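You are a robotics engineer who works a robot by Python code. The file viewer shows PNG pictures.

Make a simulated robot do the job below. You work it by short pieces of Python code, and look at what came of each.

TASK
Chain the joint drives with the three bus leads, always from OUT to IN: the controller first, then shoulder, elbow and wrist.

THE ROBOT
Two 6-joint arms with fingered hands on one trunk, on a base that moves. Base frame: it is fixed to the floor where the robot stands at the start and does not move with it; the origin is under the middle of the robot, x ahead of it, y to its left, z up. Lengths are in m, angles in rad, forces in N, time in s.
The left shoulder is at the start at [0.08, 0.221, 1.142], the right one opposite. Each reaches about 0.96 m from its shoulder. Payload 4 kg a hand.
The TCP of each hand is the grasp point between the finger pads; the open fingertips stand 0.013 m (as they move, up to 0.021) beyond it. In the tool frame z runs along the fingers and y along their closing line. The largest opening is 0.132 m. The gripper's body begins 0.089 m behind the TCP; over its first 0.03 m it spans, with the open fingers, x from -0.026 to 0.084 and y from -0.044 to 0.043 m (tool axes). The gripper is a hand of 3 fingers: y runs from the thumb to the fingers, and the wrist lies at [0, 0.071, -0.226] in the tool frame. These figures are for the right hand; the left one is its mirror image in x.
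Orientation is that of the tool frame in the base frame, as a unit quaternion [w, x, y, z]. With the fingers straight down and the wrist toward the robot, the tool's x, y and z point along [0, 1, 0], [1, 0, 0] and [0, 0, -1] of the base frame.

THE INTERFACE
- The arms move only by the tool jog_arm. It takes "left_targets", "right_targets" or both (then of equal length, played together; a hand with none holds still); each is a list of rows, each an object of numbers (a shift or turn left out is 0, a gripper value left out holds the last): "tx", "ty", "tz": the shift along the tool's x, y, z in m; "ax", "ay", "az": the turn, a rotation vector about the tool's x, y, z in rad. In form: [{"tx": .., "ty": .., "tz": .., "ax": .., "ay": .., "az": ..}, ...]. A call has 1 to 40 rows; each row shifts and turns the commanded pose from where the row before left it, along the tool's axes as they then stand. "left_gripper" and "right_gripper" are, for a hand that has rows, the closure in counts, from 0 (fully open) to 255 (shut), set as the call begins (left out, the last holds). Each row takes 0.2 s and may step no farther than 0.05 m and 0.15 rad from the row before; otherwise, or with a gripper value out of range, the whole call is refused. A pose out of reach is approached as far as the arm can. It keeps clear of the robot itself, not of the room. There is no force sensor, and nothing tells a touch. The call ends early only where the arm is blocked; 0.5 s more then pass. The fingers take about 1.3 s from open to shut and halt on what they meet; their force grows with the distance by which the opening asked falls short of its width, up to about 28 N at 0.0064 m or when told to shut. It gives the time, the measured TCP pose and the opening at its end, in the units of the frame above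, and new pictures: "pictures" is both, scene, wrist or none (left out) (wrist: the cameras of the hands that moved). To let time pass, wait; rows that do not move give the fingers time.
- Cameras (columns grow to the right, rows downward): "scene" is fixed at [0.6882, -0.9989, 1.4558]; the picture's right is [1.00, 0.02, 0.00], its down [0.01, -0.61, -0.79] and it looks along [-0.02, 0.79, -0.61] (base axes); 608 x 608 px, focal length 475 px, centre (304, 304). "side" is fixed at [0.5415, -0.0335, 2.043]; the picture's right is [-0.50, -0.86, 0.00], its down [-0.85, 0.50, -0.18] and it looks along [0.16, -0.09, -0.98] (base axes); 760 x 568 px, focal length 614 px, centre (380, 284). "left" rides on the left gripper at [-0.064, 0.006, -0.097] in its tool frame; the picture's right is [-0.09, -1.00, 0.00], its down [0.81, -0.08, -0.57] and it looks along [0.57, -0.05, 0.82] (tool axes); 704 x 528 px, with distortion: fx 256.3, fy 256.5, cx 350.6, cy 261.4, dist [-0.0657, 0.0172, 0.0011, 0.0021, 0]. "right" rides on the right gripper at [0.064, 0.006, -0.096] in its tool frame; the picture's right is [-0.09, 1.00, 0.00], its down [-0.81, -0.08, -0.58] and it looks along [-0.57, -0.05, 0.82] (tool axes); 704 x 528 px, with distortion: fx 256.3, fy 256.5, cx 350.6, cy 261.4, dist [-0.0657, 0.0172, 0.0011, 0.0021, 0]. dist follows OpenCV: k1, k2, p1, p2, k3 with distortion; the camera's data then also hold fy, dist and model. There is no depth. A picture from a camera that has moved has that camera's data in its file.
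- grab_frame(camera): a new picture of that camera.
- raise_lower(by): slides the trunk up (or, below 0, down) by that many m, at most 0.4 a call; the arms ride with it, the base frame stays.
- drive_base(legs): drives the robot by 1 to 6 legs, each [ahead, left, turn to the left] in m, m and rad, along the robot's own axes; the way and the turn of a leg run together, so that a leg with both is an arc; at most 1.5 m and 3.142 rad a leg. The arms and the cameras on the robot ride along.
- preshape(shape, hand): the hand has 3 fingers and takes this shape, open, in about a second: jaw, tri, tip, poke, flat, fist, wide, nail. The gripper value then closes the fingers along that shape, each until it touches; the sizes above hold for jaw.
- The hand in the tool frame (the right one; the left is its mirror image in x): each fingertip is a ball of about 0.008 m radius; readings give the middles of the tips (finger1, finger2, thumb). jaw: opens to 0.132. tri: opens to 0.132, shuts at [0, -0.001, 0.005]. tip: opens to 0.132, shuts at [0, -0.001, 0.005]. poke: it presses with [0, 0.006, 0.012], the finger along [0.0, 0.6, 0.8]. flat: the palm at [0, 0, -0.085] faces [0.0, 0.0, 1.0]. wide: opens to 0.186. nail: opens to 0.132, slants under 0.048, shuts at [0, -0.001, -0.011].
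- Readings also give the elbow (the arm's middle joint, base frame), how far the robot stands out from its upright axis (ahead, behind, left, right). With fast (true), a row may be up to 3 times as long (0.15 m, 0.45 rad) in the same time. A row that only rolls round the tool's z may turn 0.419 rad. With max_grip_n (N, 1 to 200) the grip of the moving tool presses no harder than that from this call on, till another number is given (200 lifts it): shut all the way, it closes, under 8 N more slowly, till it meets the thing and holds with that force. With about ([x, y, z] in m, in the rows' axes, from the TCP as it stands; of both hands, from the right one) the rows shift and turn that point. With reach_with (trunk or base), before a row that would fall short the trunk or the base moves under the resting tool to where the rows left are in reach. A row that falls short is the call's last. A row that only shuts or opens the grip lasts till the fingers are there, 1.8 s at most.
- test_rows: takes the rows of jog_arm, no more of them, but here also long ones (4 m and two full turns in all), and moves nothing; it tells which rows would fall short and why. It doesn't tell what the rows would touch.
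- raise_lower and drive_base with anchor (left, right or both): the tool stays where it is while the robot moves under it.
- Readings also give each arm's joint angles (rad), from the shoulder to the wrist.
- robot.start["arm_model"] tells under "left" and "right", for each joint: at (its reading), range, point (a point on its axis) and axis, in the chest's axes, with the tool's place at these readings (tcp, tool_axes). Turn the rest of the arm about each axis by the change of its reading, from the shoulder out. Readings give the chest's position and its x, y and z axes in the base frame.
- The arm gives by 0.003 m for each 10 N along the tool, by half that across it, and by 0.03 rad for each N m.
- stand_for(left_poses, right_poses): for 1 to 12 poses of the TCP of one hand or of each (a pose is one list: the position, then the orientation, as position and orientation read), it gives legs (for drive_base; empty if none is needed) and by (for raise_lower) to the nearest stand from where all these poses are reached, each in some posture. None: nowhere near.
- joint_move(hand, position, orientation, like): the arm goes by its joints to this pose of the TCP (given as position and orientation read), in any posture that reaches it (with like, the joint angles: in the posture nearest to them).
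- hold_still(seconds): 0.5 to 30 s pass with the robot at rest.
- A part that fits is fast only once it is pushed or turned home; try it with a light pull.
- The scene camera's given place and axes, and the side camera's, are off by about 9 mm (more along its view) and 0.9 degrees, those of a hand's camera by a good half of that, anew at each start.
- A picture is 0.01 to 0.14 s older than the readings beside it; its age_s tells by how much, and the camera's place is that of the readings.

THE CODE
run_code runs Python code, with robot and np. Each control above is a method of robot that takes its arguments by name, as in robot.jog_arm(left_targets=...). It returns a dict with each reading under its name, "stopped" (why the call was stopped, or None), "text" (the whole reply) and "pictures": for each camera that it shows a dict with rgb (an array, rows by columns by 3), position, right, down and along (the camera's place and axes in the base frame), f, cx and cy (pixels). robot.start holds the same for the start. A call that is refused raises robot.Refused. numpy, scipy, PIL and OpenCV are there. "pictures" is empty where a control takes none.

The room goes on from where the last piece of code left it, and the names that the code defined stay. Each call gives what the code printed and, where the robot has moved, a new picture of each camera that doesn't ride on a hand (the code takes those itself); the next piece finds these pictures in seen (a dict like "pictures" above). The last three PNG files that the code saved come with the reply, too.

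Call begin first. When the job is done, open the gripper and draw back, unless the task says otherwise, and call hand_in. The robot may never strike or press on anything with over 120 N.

Request:
begin()

```text
The code runs in /workdir/runs/start0.
t: 0.0
left_position: [0.4458, 0.5972, 0.598]
left_orientation: [-0.004, 0.685, 0.685, 0.246]
left_grip_width: 0.1318
left_shape: jaw
left_fingertips: [[-0.012, 0.0746, 0.0054], [0.0127, 0.0742, 0.0048], [-0.0004, -0.0745, 0.0036]]
left_joint angles: [0.691, 0.222, 0.0, 1.566, -0.49, -1.838, -0.686]
left_elbow: [0.1717, 0.2955, 0.7854]
right_position: [0.2625, -0.2163, 1.1927]
right_orientation: [0.0, 0.707, 0.707, 0.0]
right_grip_width: 0.1321
right_shape: jaw
right_fingertips: [[0.0116, 0.0739, 0.005], [-0.0115, 0.0742, 0.005], [0.0004, -0.0755, 0.0041]]
right_joint angles: [-0.014, 1.353, 0.0, 2.271, -0.01, 1.962, 0.007]
right_elbow: [0.454, -0.2144, 1.0975]
trunk travel left (down, up): [-0.394, 0.446]
robot x, y, heading: [-0.0016, -0.0002, -0.001]
stands out: [0.53, 0.29, 0.617, 0.293]
chest position: [0.0031, -0.0008, 1.1416]
chest axes: [[1.0, 0.0, -0.0025], [0.0, 1.0, -0.0007], [0.0025, 0.0007, 1.0]]
at 0 s; pictures: scene, side
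```

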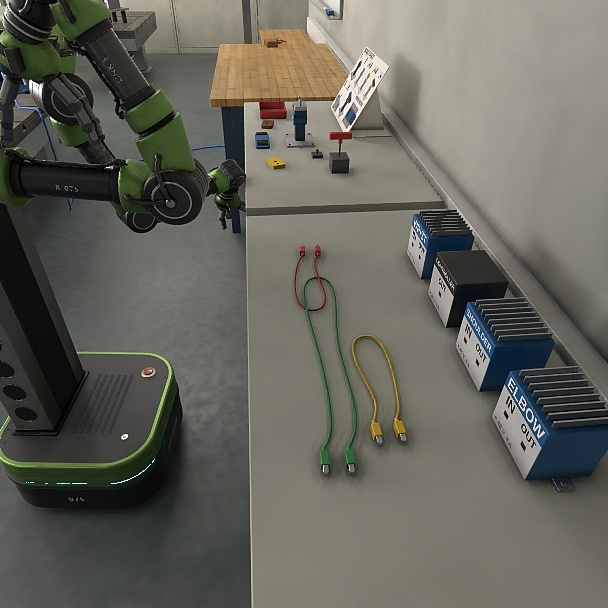

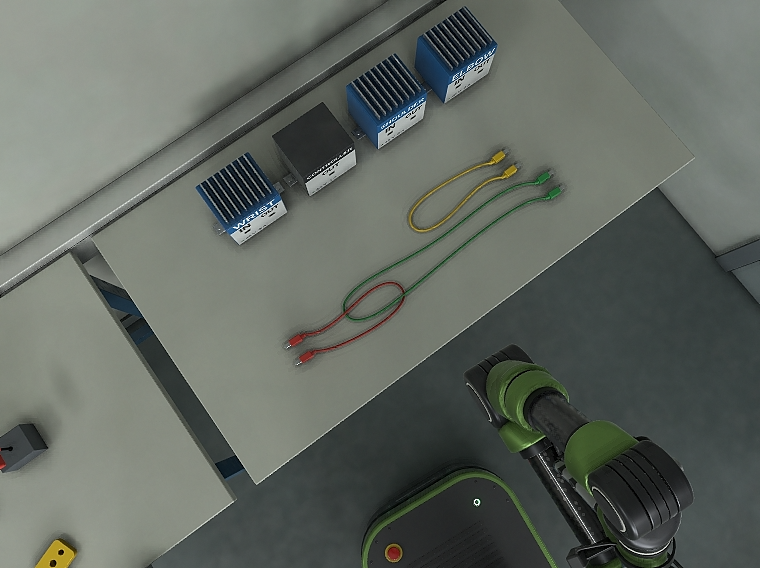

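```python
from PIL import Image
import cv2, json
s=robot.start
print(s.keys())
for k,v in s['pictures'].items():
    print(k,{a:b for a,b in v.items() if a!='rgb'})
print(s['arm_model'])
def crop(p,box,sc,name):
    im=Image.fromarray(p['rgb']).crop(box)
    im=im.resize((im.width*sc,im.height*sc),Image.LANCZOS); im.save(name)
crop(s['pictures']['scene'],(270,190,608,510),3,'a.png')
crop(s['pictures']['side'],(180,0,600,390),3,'b.png')
```

```text
dict_keys(['stopped', 'text', 't', 'left_position', 'left_orientation', 'left_grip_width', 'left_shape', 'left_fingertips', 'left_joint angles', 'left_elbow', 'right_position', 'right_orientation', 'right_grip_width', 'right_shape', 'right_fingertips', 'right_joint angles', 'right_elbow', 'trunk travel left (down, up)', 'robot x, y, heading', 'stands out', 'chest position', 'chest axes', 'pictures', 'arm_model'])
scene {'position': array([ 0.6882, -0.9989,  1.4558]), 'right': array([0.9997, 0.0246, 0.    ]), 'down': array([ 0.0149, -0.6069, -0.7946]), 'along': array([-0.0195,  0.7944, -0.6071]), 'f': 475.1, 'cx': 304.0, 'cy': 304.0, 'age_s': 0.108}
right {'position': array([ 0.2675, -0.1526,  1.2887]), 'right': array([ 9.957e-01, -9.250e-02, -4.000e-04]), 'down': array([-0.0753, -0.8139,  0.576 ]), 'along': array([-0.0536, -0.5735, -0.8175]), 'f': 256.3, 'cx': 350.6, 'cy': 261.4, 'fy': 256.5, 'dist': array([-0.0657,  0.0172,  0.0011,  0.0021,  0.    ]), 'model': 'radial', 'age_s': 0.101}
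left {'position': array([0.4219, 0.5027, 0.6618]), 'right': array([-0.9314, -0.0275, -0.3631]), 'down': array([-0.313 ,  0.57  ,  0.7598]), 'along': array([ 0.186 ,  0.8212, -0.5394]), 'f': 256.3, 'cx': 350.6, 'cy': 261.4, 'fy': 256.5, 'dist': array([-0.0657,  0.0172,  0.0011,  0.0021,  0.    ]), 'model': 'radial', 'age_s': 0.102}
side {'position': array([ 0.5415, -0.0335,  2.043 ]), 'right': array([-0.5039, -0.8638,  0.    ]), 'down': array([-0.8493,  0.4955, -0.1823]), 'along': array([ 0.1575, -0.0919, -0.9832]), 'f': 613.5, 'cx': 380.0, 'cy': 284.0, 'age_s': 0.076}
{'left': {'at': [0.69185, 0.22183, 0.0, 1.56539, -0.49096, -1.83696, -0.68609], 'range': [[-1.8675, 1.8675], [-1.15192, 2.16421], [0.0, 0.0], [0.03491, 2.56563], [-2.86234, 2.86234], [-2.00713, 2.00713], [-3.00197, 3.00197]], 'point': [[0.0769, 0.2199, 0.1041], [0.0771, 0.22, 0.0005], [0.0965, 0.2359, -0.1092], [0.1701, 0.2965, -0.3567], [0.2587, 0.3699, -0.37], [0.4335, 0.5148, -0.3195], [0.4093, 0.536, -0.3816]], 'axis': [[-0.0025, -0.0007, 1.0], [0.6379, -0.7701, 0.0011], [0.0, 0.0, 0.0], [0.6379, -0.7701, 0.0011], [-0.7516, -0.6229, -0.2171], [0.6417, -0.6142, -0.4592], [0.3451, -0.3035, 0.8881]], 'slides': [False, False, False, False, False, False, False], 'tcp': [0.4432, 0.5969, -0.541], 'tool_axes': [[-0.0626, 0.9367, 0.3444], [0.9392, -0.0614, 0.3378], [0.3376, 0.3447, -0.8759]]}, 'right': {'at': [-0.01396, 1.3535, 0.0, 2.2705, -0.0096, 1.96262, 0.00698], 'range': [[-1.8675, 1.8675], [-1.15192, 2.16421], [0.0, 0.0], [0.03491, 2.56563], [-2.86234, 2.86234], [-2.00713, 2.00713], [-3.00197, 3.00197]], 'point': [[0.0769, -0.2217, 0.1038], [0.0771, -0.2216, 0.0002], [0.187, -0.2201, -0.0238], [0.4515, -0.2164, -0.0427], [0.4341, -0.2167, 0.0718], [0.3257, -0.2184, 0.2776], [0.2809, -0.2183, 0.2238]], 'axis':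 [[0.0025, 0.0007, -1.0], [0.0139, -0.9999, -0.0007], [0.0, 0.0, 0.0], [0.0139, -0.9999, -0.0007], [-0.4661, -0.0071, 0.8847], [0.0054, -1.0, -0.0052], [-0.6397, 0.0005, -0.7686]], 'slides': [False, False, False, False, False, False, False], 'tcp': [0.2559, -0.2182, 0.0517], 'tool_axes': [[0.0, 1.0, 0.0007], [1.0, 0.0, 0.004], [0.004, 0.0007, -1.0]]}}
at 0 s; pictures: a.png, b.png
```

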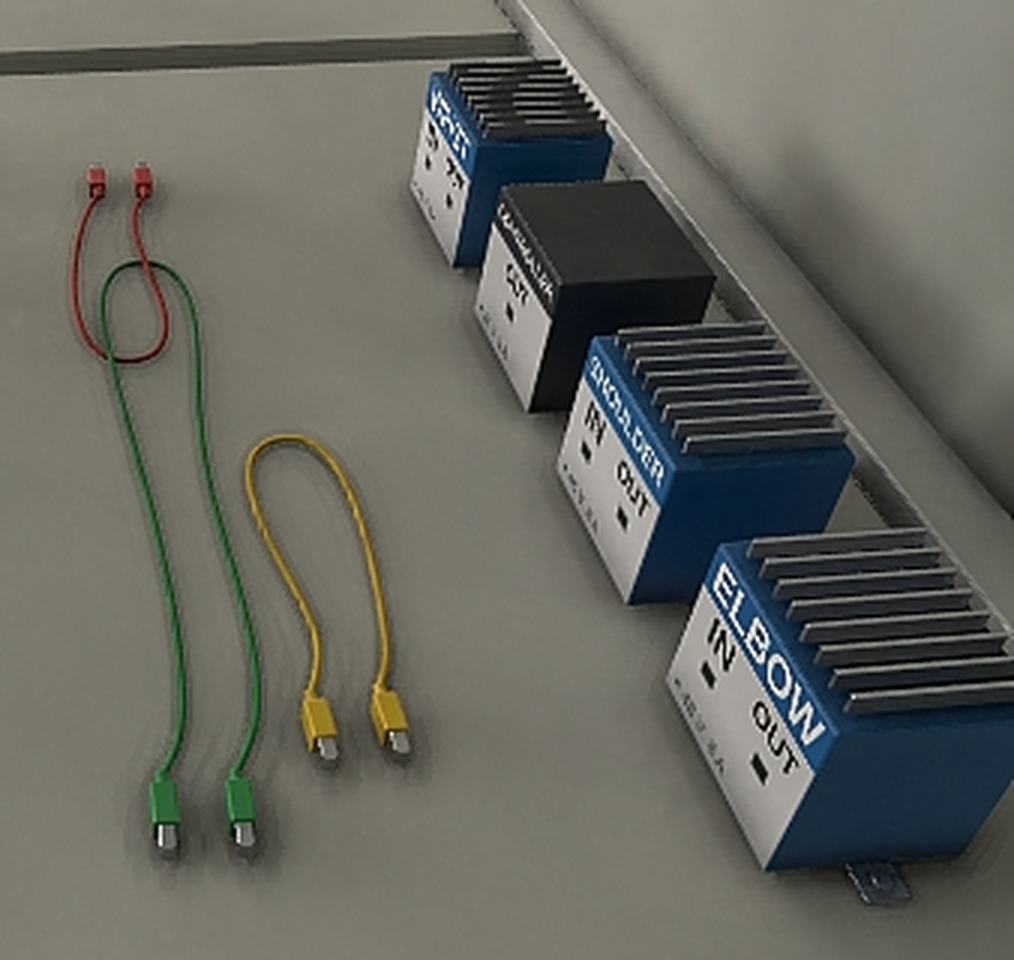

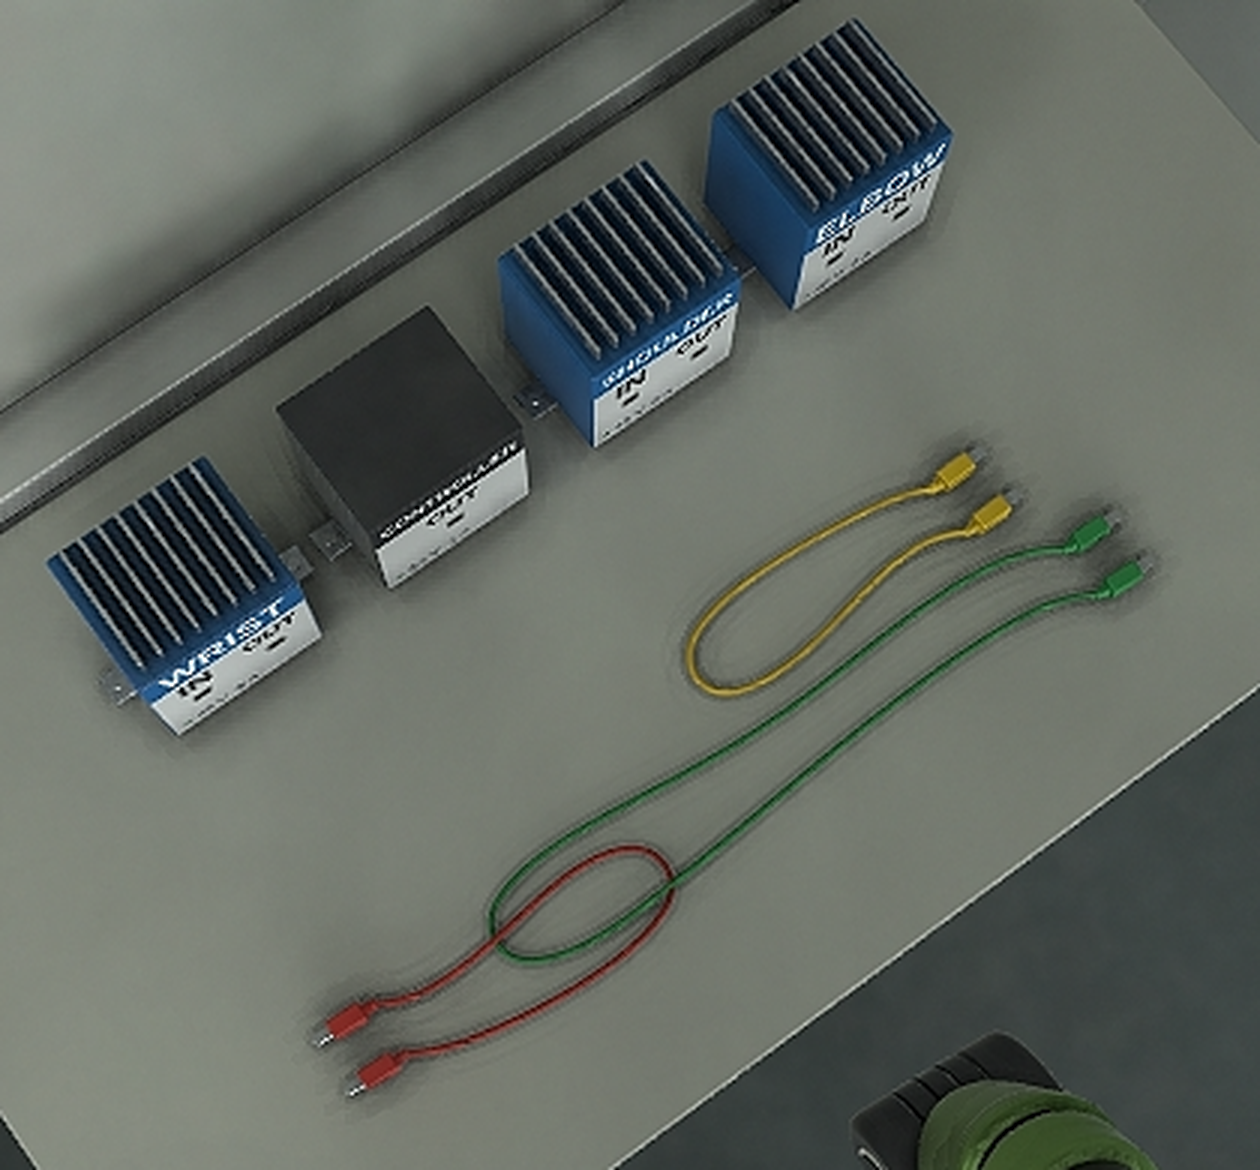

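```python
from scipy.spatial.transform import Rotation as Rot
np.set_printoptions(precision=4,suppress=True,linewidth=150)
def ray(p,u,v):
    if 'dist' in p:
        K=np.array([[p['f'],0,p['cx']],[0,p['fy'],p['cy']],[0,0,1]])
        x,y=cv2.undistortPointsIter(np.array([[[u,v]]],float),K,np.array(p['dist'],float),None,None,(3,50,1e-9))[0,0]
    else:
        x=(u-p['cx'])/p['f']; y=(v-p['cy'])/p['f']
    d=p['along']+x*p['right']+y*p['down']
    return np.array(p['position']),d/np.linalg.norm(d)
def proj(p,X):
    d=np.array(X)-p['position']; z=d@p['along']; x=d@p['right']/z; y=d@p['down']/z
    if 'dist' in p:
        k1,k2,p1,p2,k3=p['dist']; r2=x*x+y*y; c=1+k1*r2+k2*r2*r2
        x,y=x*c+2*p1*x*y+p2*(r2+2*x*x), y*c+p1*(r2+2*y*y)+2*p2*x*y
        return np.array([p['f']*x+p['cx'],p['fy']*y+p['cy']])
    return np.array([p['f']*x+p['cx'],p['f']*y+p['cy']])
def tri(obs):
    A=np.zeros((3,3));b=np.zeros(3);R=[]
    for p,u,v in obs:
        o,d=ray(p,u,v);M=np.eye(3)-np.outer(d,d);A+=M;b+=M@o;R.append((o,M))
    X=np.linalg.solve(A,b)
    return X,[round(float(np.linalg.norm(M@(X-o))),4) for o,M in R]
def onz(p,u,v,z):
    o,d=ray(p,u,v);return o+d*(z-o[2])/d[2]
sc=s['pictures']['scene'];sd=s['pictures']['side']
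A=lambda u,v:(sc,270+u/3,190+v/3)
B=lambda u,v:(sd,180+u/3,v/3)
pts={'Y1':((391,712),(955,470)),'Y2':((319,718),(992,514)),'G1':((241,800),(1092,533)),'G2':((164,802),(1122,579)),
'R1':((143,182),(349,1023)),'R2':((96,184),(379,1070)),
'wIN':((428,162),(203,695)),'wOUT':((449,201),(277,643)),'cOUT':((510,312),(456,518)),'sIN':((586,452),(631,399)),'sOUT':((622,517),(699,353)),'eIN':((709,676),(836,257)),'eOUT':((759,769),(902,211)),
'eTopFR':((836,727),(952,133)),'eBotFL':((667,681),(795,308)),'cTopFR':((556,283),(523,428)),'cTopBR':((715,277),(428,307))}
for k,(a,b) in pts.items(): print(k,*tri([A(*a),B(*b)]))
Image.fromarray(s['pictures']['right']['rgb']).save('a.png')
Image.fromarray(s['pictures']['left']['rgb']).save('b.png')
```

```text
Y1 [ 0.84   -0.499   0.8239] [0.0063, 0.0063]
Y2 [ 0.8    -0.5042  0.824 ] [0.006, 0.006]
G1 [ 0.754  -0.5571  0.8239] [0.0052, 0.0052]
G2 [ 0.7151 -0.5579  0.8221] [0.0058, 0.0058]
R1 [0.7089 0.0529 0.8271] [0.0116, 0.0116]
R2 [0.6704 0.0504 0.8261] [0.0132, 0.0132]
wIN [0.9421 0.0302 0.8644] [0.0112, 0.0112]
wOUT [ 0.9494 -0.0289  0.8634] [0.011, 0.011]
cOUT [ 0.9674 -0.1746  0.8613] [0.0101, 0.0101]
sIN [ 0.9845 -0.3205  0.8585] [0.0084, 0.0084]
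sOUT [ 0.9911 -0.3782  0.858 ] [0.0076, 0.0076]
eIN [ 1.0053 -0.4972  0.8573] [0.0071, 0.0071]
eOUT [ 1.0119 -0.5554  0.857 ] [0.007, 0.007]
eTopFR [ 1.0164 -0.5833  0.9264] [0.0057, 0.0057]
eBotFL [ 1.002  -0.4673  0.8165] [0.0076, 0.0076]
cTopFR [ 0.9739 -0.2334  0.9279] [0.0102, 0.0102]
cTopBR [ 1.0795 -0.2214  0.9262] [0.0092, 0.0092]
at 0 s; pictures: a.png, b.png
```

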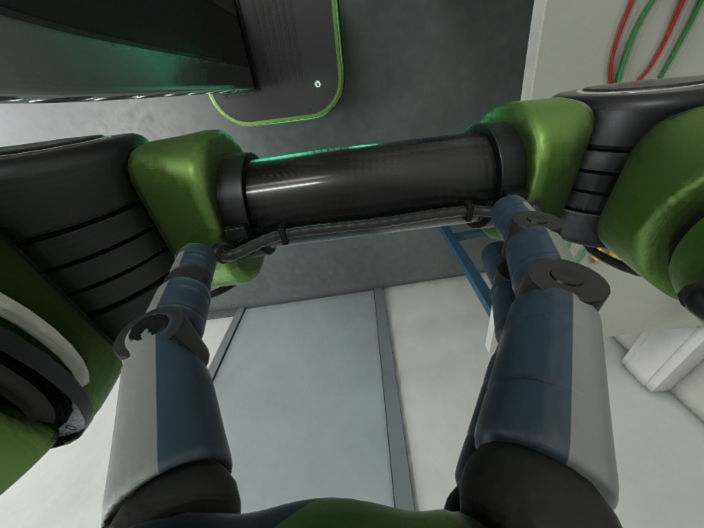

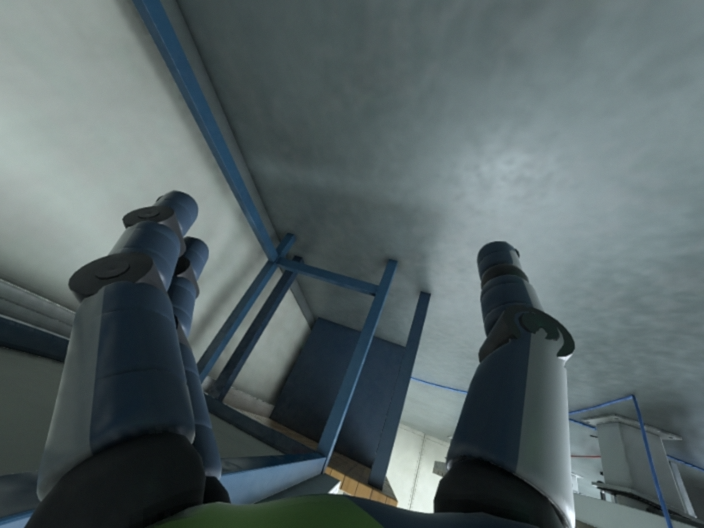

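```python
import time
from scipy.optimize import least_squares
S=dict(robot.start)
def upd(r):
    global S
    for k,v in r.items():
        if k not in('pictures',): S[k]=v
    if r.get('stopped'): print('STOPPED',r['stopped'])
    return r
def q2R(q): return Rot.from_quat([q[1],q[2],q[3],q[0]]).as_matrix()
def R2q(R):
    q=Rot.from_matrix(R).as_quat(); return [float(q[3]),float(q[0]),float(q[1]),float(q[2])]
def pose(h): return np.array(S[h+'_position'],float),q2R(S[h+'_orientation'])
AM=robot.start['arm_model']
def fk(h,q,cp=None,cR=None):
    m=AM[h]; 
    if cp is None: cp=np.array(S['chest position']); cR=np.array(S['chest axes']).T
    R=np.eye(3);t=np.zeros(3);P=[]
    for i in range(7):
        p=np.array(m['point'][i]);a=np.array(m['axis'][i])
        P.append(cp+cR@(R@p+t))
        if np.linalg.norm(a)<.5: continue
        Ri=Rot.from_rotvec(a/np.linalg.norm(a)*(q[i]-m['at'][i])).as_matrix()
        t=R@(p-Ri@p)+t;R=R@Ri
    return cp+cR@(R@np.array(m['tcp'])+t),cR@R@np.array(m['tool_axes']).T,np.array(P)
for h in('left','right'):
    p,R,P=fk(h,S[h+'_joint angles']);print(p,pose(h)[0]);print(R-pose(h)[1]);print(P)
def ik(h,p,R,q0=None,cp=None,cR=None,n=12):
    rg=np.array(AM[h]['range']);idx=[0,1,3,4,5,6];out=[]
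    rs=np.random.RandomState(0)
    for k in range(n):
        x0=np.clip(np.array(q0)[idx],rg[idx,0]+1e-3,rg[idx,1]-1e-3) if(k==0 and q0 is not None) else rs.uniform(rg[idx,0],rg[idx,1])
        def f(x):
            q=np.zeros(7);q[idx]=x;pp,RR,_=fk(h,q,cp,cR)
            return np.r_[pp-p,0.3*Rot.from_matrix(RR@R.T).as_rotvec()]
        r=least_squares(f,x0,bounds=(rg[idx,0],rg[idx,1]),max_nfev=60)
        if np.linalg.norm(r.fun)<1e-3:
            q=np.zeros(7);q[idx]=r.x
            if not any(np.abs(q-o).max()<.05 for o in out): out.append(q)
    return out
def Rtool(h,yaw,tilt,cam='front'):
    # plug direction at yaw; fingers lean toward the plug's nose by tilt
    d=np.array([np.cos(yaw),np.sin(yaw),0]);up=np.array([0,0,1.])
    z=np.sin(tilt)*d-np.cos(tilt)*up; c=np.cos(tilt)*d+np.sin(tilt)*up
    if cam!='front': c=-c
    x=c if h=='right' else -c
    return np.c_[x,np.cross(z,x),z]
print(onz(sd,257,484,.815),onz(sd,694,158,.815),onz(sd,93,237,.815))
print(onz(sd,470,467,.28),onz(sd,520,500,.28),onz(sd,420,482,.28))
t0=time.time()
for cam in('front','back'):
  for nm,p,yaw in(('Y1',[.84,-.5,.825],-1.57),('R1',[.7,.05,.825],1.57),('eOUT',[.98,-.56,.86],.12),('wIN',[.92,.03,.86],.12)):
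    print(cam,nm,ik('right',np.array(p),Rtool('right',yaw,.2,cam),cp=np.array([.2,-.1,1.3]),cR=np.eye(3),n=6))
print(time.time()-t0)
```

```text
[0.4454 0.5952 0.5993] [0.4458 0.5972 0.598 ]
[[-0.0009 -0.0016  0.0042]
 [-0.0002 -0.0008  0.0003]
 [ 0.0002  0.0042  0.0017]]
[[0.0803 0.2192 1.2454]
 [0.0802 0.2192 1.1418]
 [0.0994 0.235  1.032 ]
 [0.1724 0.2954 0.7843]
 [0.2611 0.3687 0.7708]
 [0.4361 0.5135 0.8209]
 [0.4118 0.5346 0.7589]]
[ 0.259  -0.2189  1.1927] [ 0.2625 -0.2163  1.1927]
[[ 0.0003  0.      0.0009]
 [ 0.     -0.0003  0.0002]
 [ 0.0002  0.0009 -0.    ]]
[[ 0.0803 -0.2224  1.2454]
 [ 0.0802 -0.2224  1.1418]
 [ 0.19   -0.2209  1.1174]
 [ 0.4545 -0.2172  1.0977]
 [ 0.4374 -0.2174  1.2123]
 [ 0.3295 -0.219   1.4184]
 [ 0.2845 -0.2189  1.3647]]
[0.5199 0.2525 0.815 ] [ 0.6376 -0.859   0.815 ] [1.1221 0.3139 0.815 ]
[ 0.2531 -0.1538  0.28  ] [ 0.1097 -0.2263  0.28  ] [ 0.2886 -0.0137  0.28  ]
front Y1 [array([ 0.2658,  0.3806,  0.    ,  1.5321,  0.0233, -1.1938,  2.8009])]
front R1 []
front eOUT []
front wIN [array([-0.4271,  0.9293,  0.    ,  0.6743,  0.6397, -1.2529,  1.7102]), array([-0.4272,  0.9291,  0.    ,  0.6746, -2.502 ,  1.253 , -1.4312])]
back Y1 []
back R1 [array([-0.7488,  0.3032,  0.    ,  1.647 , -0.3432, -1.3149, -2.3417]), array([-0.7488,  0.3032,  0.    ,  1.6469,  2.7982,  1.3148,  0.8   ])]
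back eOUT [array([0.2614, 0.9675, 0.    , 0.6   , 2.5165, 1.1796, 1.3902]), array([ 0.2614,  0.9677,  0.    ,  0.5999, -0.625 , -1.1796, -1.7515])]
back wIN []
7.041978597640991
at 0 s; pictures: none, as the robot has not moved
```

```python
print(onz(sc,246,150,.815),onz(sc,246,210,.815),onz(sc,250,500,.815),onz(sd,236,500,.815))
def rows_to(p0,R0,p1,R1,dl=0.03,da=0.1,nmin=1):
    rv=Rot.from_matrix(R0.T@R1).as_rotvec()
    n=int(max(nmin,np.ceil(np.linalg.norm(p1-p0)/dl),np.ceil(np.linalg.norm(rv)/da)))
    rows=[];R=R0.copy()
    for i in range(n):
        t=R.T@((p1-p0)/n);a=rv/n
        rows.append(dict(tx=float(t[0]),ty=float(t[1]),tz=float(t[2]),ax=float(a[0]),ay=float(a[1]),az=float(a[2])))
        R=R@Rot.from_rotvec(a).as_matrix()
    return rows
def move(h,p=None,R=None,dl=0.03,da=0.1,test=True,**kw):
    p0,R0=pose(h); p=p0 if p is None else np.array(p,float); R=R0 if R is None else R
    rows=rows_to(p0,R0,p,R,dl,da)
    for i in range(0,len(rows),40):
        r=upd(robot.jog_arm(**{h+'_targets':rows[i:i+40]},**kw))
        if r['stopped']: print(r['text']);break
    pp,RR=pose(h)
    print(h,'at',pp,'err',pp-p,'rot err %.4f'%np.linalg.norm(Rot.from_matrix(RR@R.T).as_rotvec()),'q',S[h+'_joint angles'],'w',S[h+'_grip_width'])
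    return r
p0,R0=pose('left')
print(robot.test_rows(left_targets=rows_to(p0,R0,p0+[-.15,0,0],R0))['text'])
r=move('left',p0+[-.15,0,0])
print(r['text'])
```

```text
[0.4199 0.8126 0.815 ] [0.4824 0.2994 0.815 ] [ 0.6012 -0.6279  0.815 ] [0.5142 0.301  0.815 ]
every row is in reach
left fingertips at the last pose, as now bent (base frame): [[0.368, 0.583, 0.614], [0.366, 0.606, 0.622], [0.227, 0.603, 0.569]]
left at [0.2948 0.5973 0.5977] err [-0.001   0.0001 -0.0003] rot err 0.0028 q [0.96, -0.049, 0.0, 1.89, -0.487, -1.763, -0.949] w 0.1318
t: 2.5
left_position: [0.2948, 0.5973, 0.5977]
left_orientation: [-0.003, 0.685, 0.685, 0.247]
left_grip_width: 0.1318
left_shape: jaw
left_fingertips: [[-0.012, 0.0746, 0.0054], [0.0127, 0.0742, 0.0048], [-0.0004, -0.0745, 0.0036]]
left_joint angles: [0.96, -0.049, 0.0, 1.89, -0.487, -1.763, -0.949]
left_elbow: [0.0928, 0.2359, 0.7649]
right_position: [0.2628, -0.2167, 1.1924]
right_orientation: [0.001, 0.707, 0.707, -0.001]
right_grip_width: 0.1321
right_shape: jaw
right_fingertips: [[0.0116, 0.0739, 0.005], [-0.0115, 0.0742, 0.005], [0.0004, -0.0755, 0.0041]]
right_joint angles: [-0.014, 1.351, 0.0, 2.269, -0.009, 1.965, 0.007]
right_elbow: [0.4578, -0.216, 1.0987]
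left joints allow a turn about the tool's z of: [1.745, -0.524]
trunk travel left (down, up): [-0.394, 0.446]
robot x, y, heading: [-0.0016, -0.0002, -0.001]
stands out: [0.525, 0.29, 0.616, 0.293]
chest position: [0.0026, -0.001, 1.1416]
chest axes: [[1.0, 0.0, -0.0021], [0.0, 1.0, -0.0006], [0.0021, 0.0006, 1.0]]
at 2 s; pictures: scene, side
```

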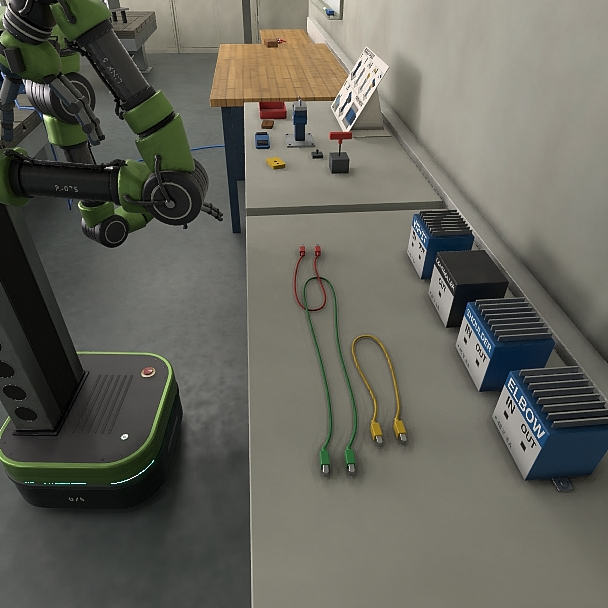

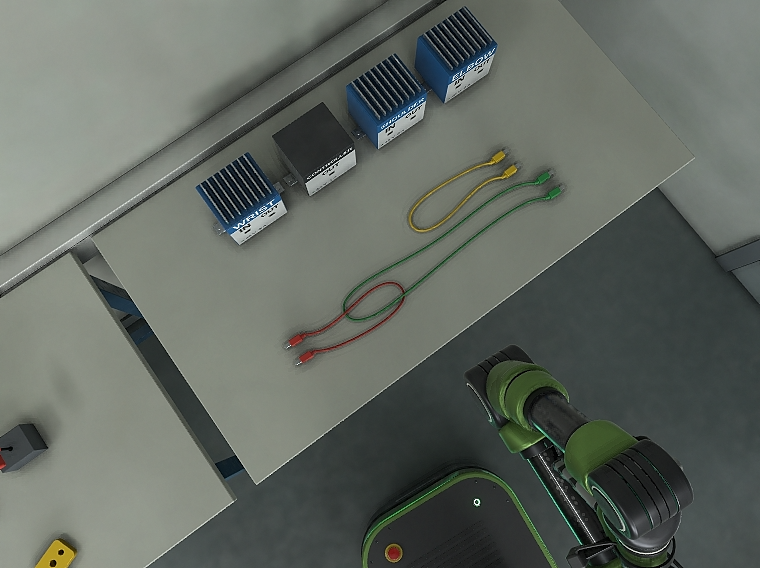

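```python
r=upd(robot.raise_lower(by=0.25)); print(S['chest position'],S['left_position'],S['right_position'])
IDX=[0,1,3,4,5,6]
def rod(a,t):
    K=np.array([[0,-a[2],a[1]],[a[2],0,-a[0]],[-a[1],a[0],0]]);return np.eye(3)+np.sin(t)*K+(1-np.cos(t))*K@K
_M={h:dict(p=np.array(AM[h]['point'])[IDX],a=np.array(AM[h]['axis'])[IDX]/np.linalg.norm(np.array(AM[h]['axis'])[IDX],axis=1)[:,None],at=np.array(AM[h]['at'])[IDX],rg=np.array(AM[h]['range'])[IDX],tcp=np.array(AM[h]['tcp']),T=Rot.from_matrix(np.array(AM[h]['tool_axes']).T).as_matrix()) for h in AM}
def fk6(h,x):
    m=_M[h];R=np.eye(3);t=np.zeros(3);P=[];Ax=[]
    for i in range(6):
        P.append(R@m['p'][i]+t);Ax.append(R@m['a'][i])
        Ri=rod(m['a'][i],x[i]-m['at'][i]);t=R@(m['p'][i]-Ri@m['p'][i])+t;R=R@Ri
    return R@m['tcp']+t,R@m['T'],np.array(P),np.array(Ax)
def ik1(h,p,R,x0,it=40):
    x=np.array(x0,float)
    for k in range(it):
        pp,RR,P,Ax=fk6(h,x);e=np.r_[p-pp,.3*cv2.Rodrigues(R@RR.T)[0].ravel()]
        if np.linalg.norm(e)<2e-4:return x
        J=np.r_[np.cross(Ax,pp-P).T,.3*Ax.T]
        dx=J.T@np.linalg.solve(J@J.T+1e-4*np.eye(6),e);x+=dx*min(1,.6/np.abs(dx).max())
    return None
def chest(st=None):
    if st is None: return np.array(S['chest position']),np.array(S['chest axes']).T
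    return np.array([st[0],st[1],st[3]]),rod([0,0,1],st[2])
def margin(h,x): rg=_M[h]['rg'];return np.minimum(x-rg[:,0],rg[:,1]-x).min()
def iks(h,p,R,st=None):
    cp,cR=chest(st);p=cR.T@(np.array(p)-cp);R=cR.T@R;out=[]
    for a in(-2,0,2):
      for b in(-1.2,1.2):
        x=ik1(h,p,R,[0,.6,1.3,a,b,0])
        if x is None: continue
        x=(x+np.pi)%(2*np.pi)-np.pi
        if margin(h,x)>0 and not any(np.abs(x-o).max()<.05 for o in out):out.append(x)
    return out
t0=time.time()
for st in([.25,-.25,.11,1.39],):
 for h in('right','left'):
  for cam in('front','back'):
   for tilt in(0,.5):
    print('---',h,cam,tilt)
    for nm,p,yaw in(('Y1',[.84,-.5,.825],-1.5),('G2',[.715,-.56,.825],-1.5),('R1',[.7,.05,.825],1.6),('eOUT',[.98,-.56,.86],.12),('cOUT',[.94,-.18,.86],.12),('wIN',[.92,.03,.86],.12)):
      print(nm,[np.round(x,2).tolist() for x in iks(h,p,Rtool(h,yaw,tilt,cam),st)])
print(time.time()-t0)
```

```text
[0.0023, 0.0007, 1.3912] [0.2963, 0.5967, 0.8456] [0.2626, -0.2163, 1.4414]
--- right front 0
Y1 [[0.21, 0.1, 1.66, 0.13, -1.08, 2.95]]
G2 [[0.45, -0.19, 1.97, -2.86, 1.15, -0.44], [0.45, -0.19, 1.97, 0.28, -1.15, 2.7]]
R1 []
eOUT []
cOUT [[-0.23, 0.81, 0.66, 0.7, -1.35, 1.67], [-0.23, 0.81, 0.66, -2.44, 1.35, -1.47]]
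wIN []
--- right front 0.5
Y1 [[-0.05, 0.09, 1.6, 2.62, 1.02, 0.02]]
G2 [[0.09, -0.26, 1.95, 2.73, 0.96, -0.13]]
R1 [[-0.66, 0.63, 0.79, 0.79, -1.7, 0.54], [-0.66, 0.63, 0.79, -2.35, 1.7, -2.6]]
eOUT [[0.44, 0.51, 1.1, 0.83, -1.55, 0.94], [0.44, 0.51, 1.1, -2.31, 1.55, -2.2]]
cOUT [[-0.28, 0.41, 1.26, 0.63, -1.1, 1.53], [-0.28, 0.41, 1.26, -2.51, 1.1, -1.62]]
wIN [[-0.61, 0.78, 0.62, 0.53, -0.7, 1.7], [-0.61, 0.78, 0.62, -2.61, 0.7, -1.44]]
--- right back 0
Y1 []
G2 []
R1 [[-0.96, 0.59, 0.95, -0.63, -1.21, -1.97], [-0.96, 0.59, 0.95, 2.51, 1.21, 1.17]]
eOUT [[0.16, 0.74, 0.78, -0.7, -1.43, -1.67], [0.16, 0.74, 0.78, 2.45, 1.43, 1.47]]
cOUT []
wIN []
--- right back 0.5
Y1 []
G2 []
R1 [[-0.85, 0.3, 1.32, -0.4, -0.87, -1.89], [-0.85, 0.3, 1.32, 2.75, 0.87, 1.25]]
eOUT [[0.19, 0.37, 1.32, -0.65, -1.16, -1.48], [0.19, 0.37, 1.32, 2.49, 1.16, 1.66]]
cOUT [[-0.51, 0.59, 0.97, -0.83, -1.55, -0.87], [-0.51, 0.59, 0.97, 2.31, 1.55, 2.27]]
wIN []
--- left front 0
Y1 []
G2 []
R1 [[0.1, -0.12, 1.91, 0.13, -1.1, 2.94]]
eOUT []
cOUT [[-0.25, 0.81, 0.64, 0.7, -1.32, 1.7], [-0.25, 0.81, 0.64, -2.44, 1.32, -1.44]]
wIN [[0.09, 0.74, 0.78, 0.7, -1.58, 1.48], [0.09, 0.74, 0.78, -2.45, 1.59, -1.66]]
--- left front 0.5
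Y1 []
G2 []
R1 [[-0.22, -0.14, 1.84, 2.59, 1.06, 0.07]]
eOUT []
cOUT [[-0.3, 0.42, 1.25, 0.61, -1.07, 1.56], [-0.3, 0.42, 1.25, -2.53, 1.07, -1.58]]
wIN [[0.11, 0.36, 1.33, 0.76, -1.35, 1.25], [0.11, 0.36, 1.33, -2.38, 1.35, -1.89]]
--- left back 0
Y1 []
G2 []
R1 []
eOUT []
cOUT []
wIN [[-0.14, 0.76, 0.74, -0.69, -1.61, -1.41], [-0.14, 0.76, 0.74, 2.45, 1.61, 1.73]]
--- left back 0.5
Y1 [[-0.8, 0.67, 0.73, -0.31, -0.6, -2.02], [-0.79, 0.67, 0.73, 2.83, 0.6, 1.12]]
G2 [[-1.03, 0.48, 1.04, -0.48, -0.81, -1.77], [-1.03, 0.48, 1.04, 2.66, 0.81, 1.38]]
R1 []
eOUT []
cOUT [[-0.53, 0.62, 0.92, -0.83, -1.56, -0.83], [-0.53, 0.62, 0.92, 2.31, 1.56, 2.31]]
wIN [[-0.17, 0.38, 1.3, -0.79, -1.4, -1.18], [-0.17, 0.38, 1.3, 2.36, 1.4, 1.96]]
3.7100844383239746
at 6 s; pictures: scene, side
```

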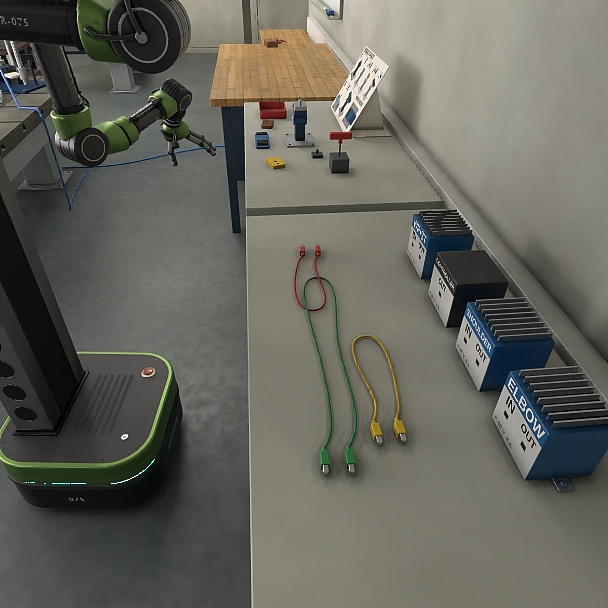

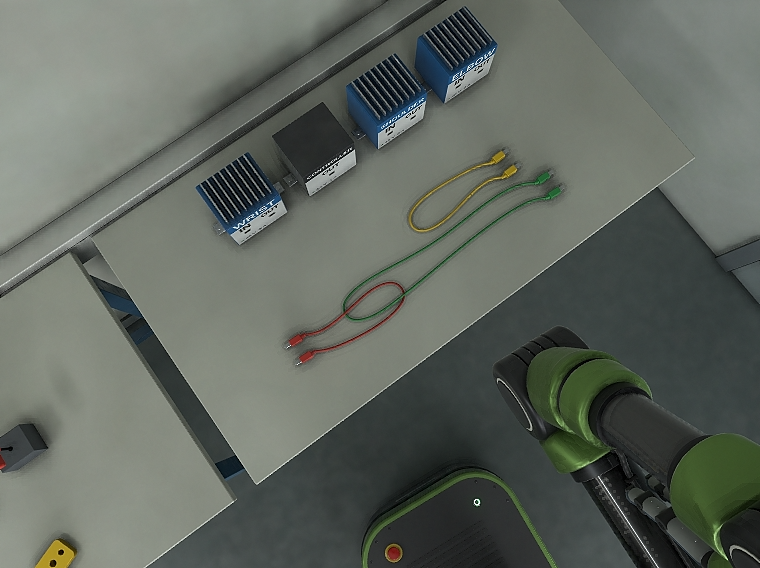

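```python
Z=dict(tx=0.0)
def grip(h,c,n=1,**kw):
    r=upd(robot.jog_arm(**{h+'_targets':[Z]*n,h+'_gripper':int(c)},**kw)); return r
ims=[]
for sh in('tip','tri','nail','jaw'):
    upd(robot.preshape(shape=sh,hand='right'))
    for c in(150,190,220,255):
        r=grip('right',c,pictures='wrist'); print(sh,c,S['right_grip_width'],S['right_fingertips'])
        if c==220: ims.append(r['pictures']['right']['rgb'])
Image.fromarray(np.vstack([np.hstack(ims[:2]),np.hstack(ims[2:])])).save('a.png')
grip('right',0);
```

```text
tip 150 0.0532 [[0.0116, 0.0349, 0.0047], [-0.0119, 0.0352, 0.0054], [0.0009, -0.0363, 0.0038]]
tip 190 0.0313 [[0.0118, 0.0218, 0.004], [-0.0116, 0.0217, 0.0039], [0.0003, -0.0208, 0.0024]]
tip 220 0.0183 [[0.0116, 0.0171, 0.0047], [-0.0119, 0.0176, 0.0052], [0.0001, -0.0179, 0.0038]]
tip 255 0.0 [[0.0125, 0.0004, 0.0033], [-0.012, 0.0002, 0.0031], [0.0003, 0.0006, 0.0002]]
tri 150 0.0543 [[0.0121, 0.0348, 0.0046], [-0.0116, 0.0349, 0.0051], [0.0002, -0.0359, 0.0043]]
tri 190 0.0322 [[0.0121, 0.0237, 0.0047], [-0.012, 0.0238, 0.0049], [0.0004, -0.0262, 0.0043]]
tri 220 0.0162 [[0.0124, 0.0137, 0.0054], [-0.0122, 0.0133, 0.0048], [0.0001, -0.0148, 0.0031]]
tri 255 0.0 [[0.0117, -0.0003, 0.0033], [-0.0126, 0.0004, 0.0031], [-0.0005, -0.0011, 0.0008]]
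nail 150 0.0552 [[0.0116, 0.0333, -0.0051], [-0.0121, 0.0336, -0.006], [-0.0001, -0.0321, -0.0073]]
nail 190 0.0328 [[0.0125, 0.0239, -0.0113], [-0.0116, 0.0242, -0.0113], [-0.0007, -0.0245, -0.0119]]
nail 220 0.0168 [[0.0117, 0.0147, -0.012], [-0.0126, 0.0147, -0.0119], [-0.0003, -0.0149, -0.0147]]
nail 255 0.0 [[0.0117, 0.003, -0.0137], [-0.0126, 0.0024, -0.0137], [0.0004, -0.0007, -0.0165]]
jaw 150 0.0537 [[0.0129, 0.0354, 0.0048], [-0.0129, 0.035, 0.0053], [-0.0001, -0.0363, 0.0039]]
jaw 190 0.033 [[0.0112, 0.0234, 0.0055], [-0.0123, 0.0243, 0.0052], [0.0004, -0.0256, 0.0037]]
jaw 220 0.0169 [[0.0124, 0.0138, 0.0042], [-0.0131, 0.0143, 0.0039], [0.0002, -0.014, 0.0027]]
jaw 255 0.0 [[0.0126, 0.001, 0.0024], [-0.0124, 0.0009, 0.0027], [0.0006, 0.0003, 0.0005]]
at 36 s; pictures: scene, side, a.png
```

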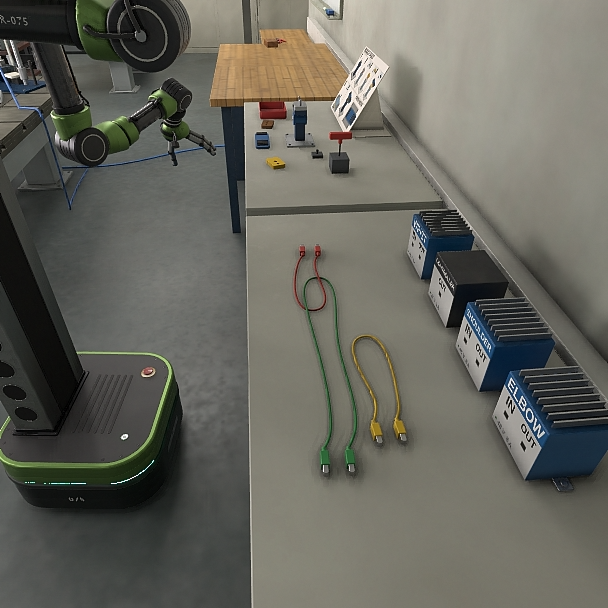

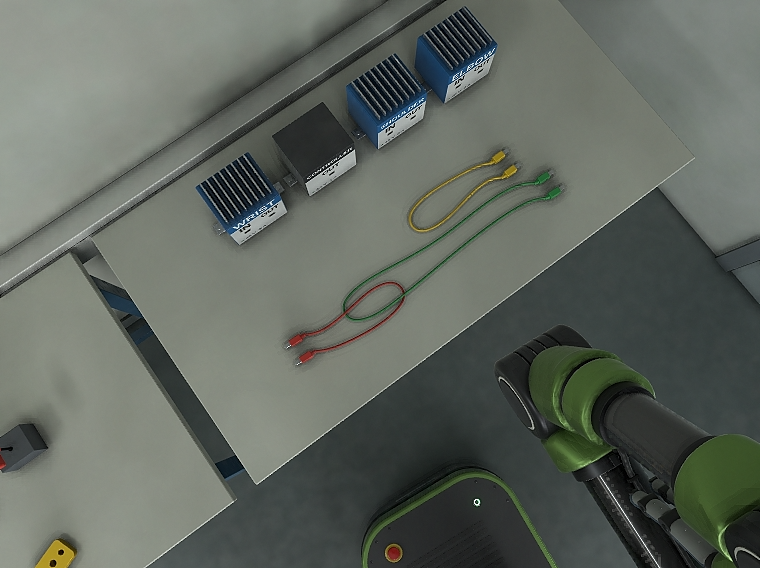

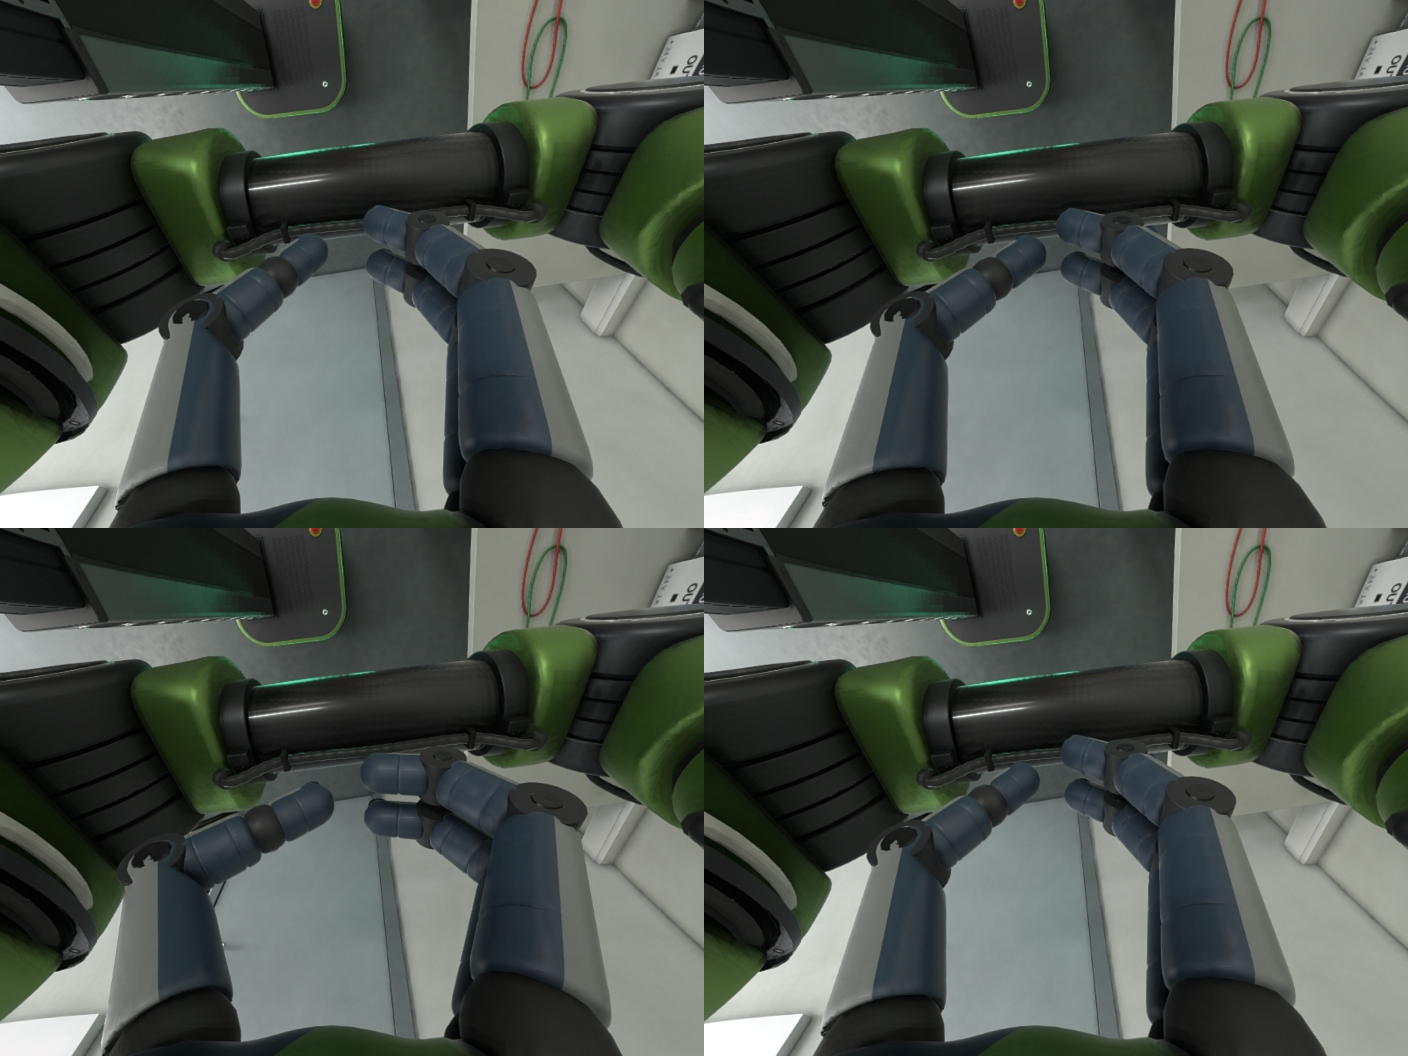

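```python
def q7(x): return [float(v) for v in (x[0],x[1],0,x[2],x[3],x[4],x[5])]
def q6(h): return np.array(S[h+'_joint angles'])[IDX]
def jmove(h,p,R,x):
    r=upd(robot.joint_move(hand=h,position=[float(v) for v in p],orientation=R2q(R),like=q7(x)))
    print(h,S[h+'_position'],S[h+'_joint angles'],S[h+'_elbow']);return r
p0,R0=pose('left')
move('left',p0+[0.03,-0.05,0.2]);
pl=np.array([.5,.3,1.1]);Rl=Rtool('left',-0.2,.4)
pr=np.array([.55,-.4,1.1]);Rr=Rtool('right',-0.6,.4)
sl=iks('left',pl,Rl);sr=iks('right',pr,Rr);print(sl,sr)
```

```text
left at [0.3082 0.576  0.9331] err [-0.0184  0.0287 -0.1144] rot err 0.0000 q [0.899, -0.01, 0.0, 2.112, -0.538, -2.018, -1.031] w 0.1318
[] [array([ 0.4827,  0.3689,  2.1359, -2.443 ,  1.925 , -1.152 ]), array([ 0.4828,  0.3689,  2.1359,  0.6987, -1.9251,  1.9895])]
at 37 s; pictures: scene, side
```

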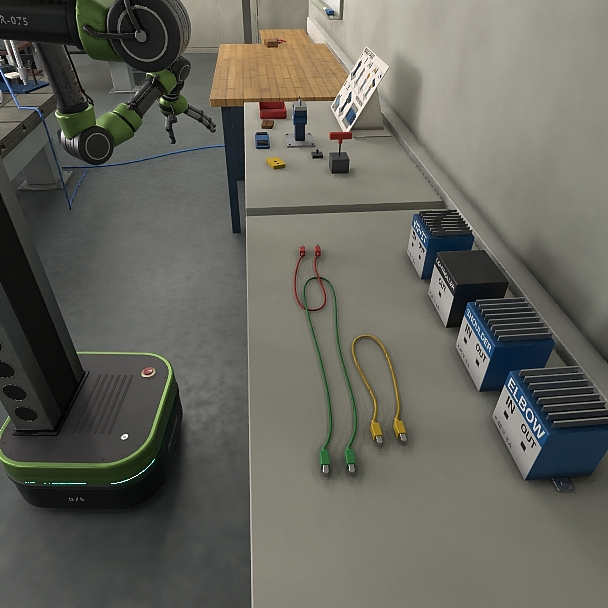

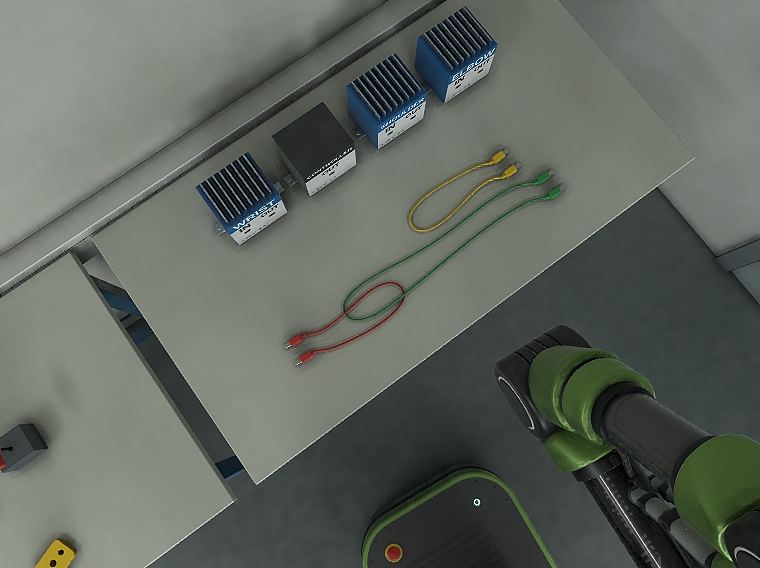

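```python
def pick(sols,ref): return min(sols,key=lambda x:np.abs(x-np.array(ref)).sum())
REF=[0,.4,1.4,.4,-1.2,2.0]
pl=np.array([.42,.45,1.05]);Rl=Rtool('left',1.1,.8)
pr=np.array([.58,-.42,1.05]);Rr=Rtool('right',-0.9,.5)
sl=iks('left',pl,Rl);sr=iks('right',pr,Rr);print(sl,sr)
try:
    jmove('right',pr,Rr,pick(sr,REF))
except robot.Refused as e: print('refused',e)
```

```text
[array([ 0.521 , -0.2394,  2.5026,  0.25  , -1.2831,  1.9016])] [array([ 0.3963,  0.2677,  2.063 , -2.7458,  1.5764, -1.0918]), array([ 0.3966,  0.2677,  2.0633,  0.3961, -1.5765,  2.0497])]
right [0.5816, -0.4198, 1.0503] [0.398, 0.265, 0.0, 2.073, 0.4, -1.581, 2.051] [0.2018, -0.2727, 1.0413]
at 44 s; pictures: scene, side
```

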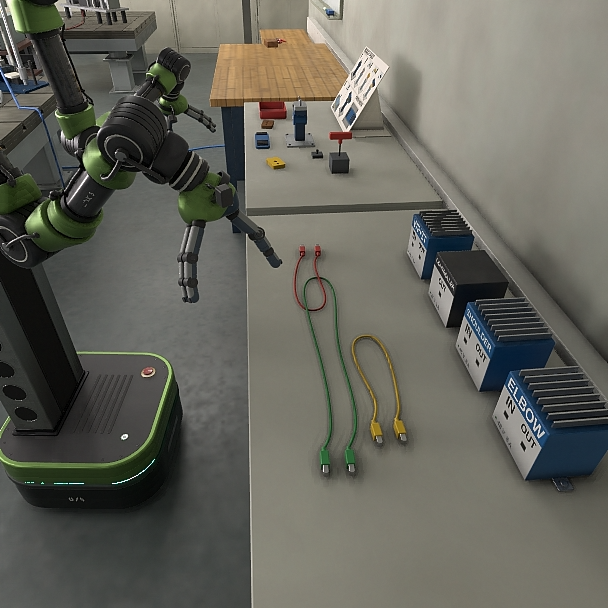

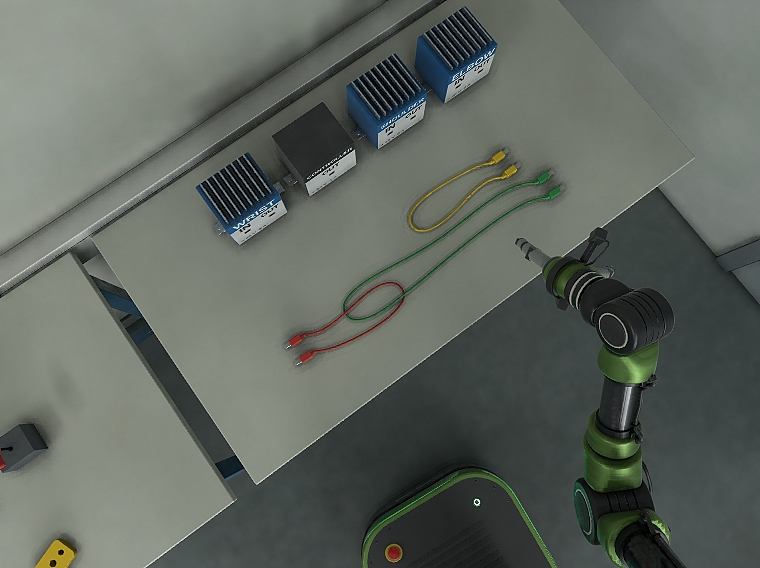

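```python
upd(robot.raise_lower(by=0.12))
pl=np.array([.5,.42,1.17]);Rl=Rtool('left',0.9,.7)
sl=iks('left',pl,Rl);print(sl)
jmove('left',pl,Rl,pick(sl,REF))
upd(robot.raise_lower(by=-0.12))
r=upd(robot.drive_base(legs=[[0.22,-0.15,0.0]]));print(r['text'])
```

```text
[array([ 0.441 , -0.0223,  2.3562, -2.773 ,  1.4506, -1.2455]), array([ 0.4407, -0.0219,  2.3564,  0.3684, -1.4508,  1.8965])]
left [0.4998, 0.42, 1.1697] [0.442, -0.024, 0.0, 2.363, 0.368, -1.452, 1.895] [0.1077, 0.2333, 1.1315]
t: 54.1
left_position: [0.7122, 0.2703, 1.051]
left_orientation: [0.31, -0.408, 0.845, 0.15]
left_grip_width: 0.1318
left_shape: jaw
left_fingertips: [[-0.012, 0.0746, 0.0054], [0.0127, 0.0742, 0.0048], [-0.0004, -0.0745, 0.0036]]
left_joint angles: [0.443, -0.033, 0.0, 2.361, 0.37, -1.443, 1.89]
left_elbow: [0.3184, 0.0775, 1.0153]
right_position: [0.7944, -0.5692, 1.0537]
right_orientation: [0.107, 0.873, -0.42, 0.225]
right_grip_width: 0.1315
right_shape: jaw
right_fingertips: [[0.0122, 0.0743, 0.0061], [-0.0119, 0.0744, 0.0046], [-0.0003, -0.0752, 0.0043]]
right_joint angles: [0.401, 0.262, 0.0, 2.075, 0.401, -1.58, 2.049]
right_elbow: [0.4164, -0.4235, 1.0365]
trunk travel left (down, up): [-0.645, 0.195]
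robot x, y, heading: [0.217, -0.1572, -0.0]
stands out: [0.653, 0.29, 0.491, 0.488]
chest position: [0.2159, -0.1504, 1.3926]
chest axes: [[1.0, 0.0019, 0.0003], [-0.0019, 1.0, -0.0015], [-0.0003, 0.0015, 1.0]]
at 54 s; pictures: scene, side
```

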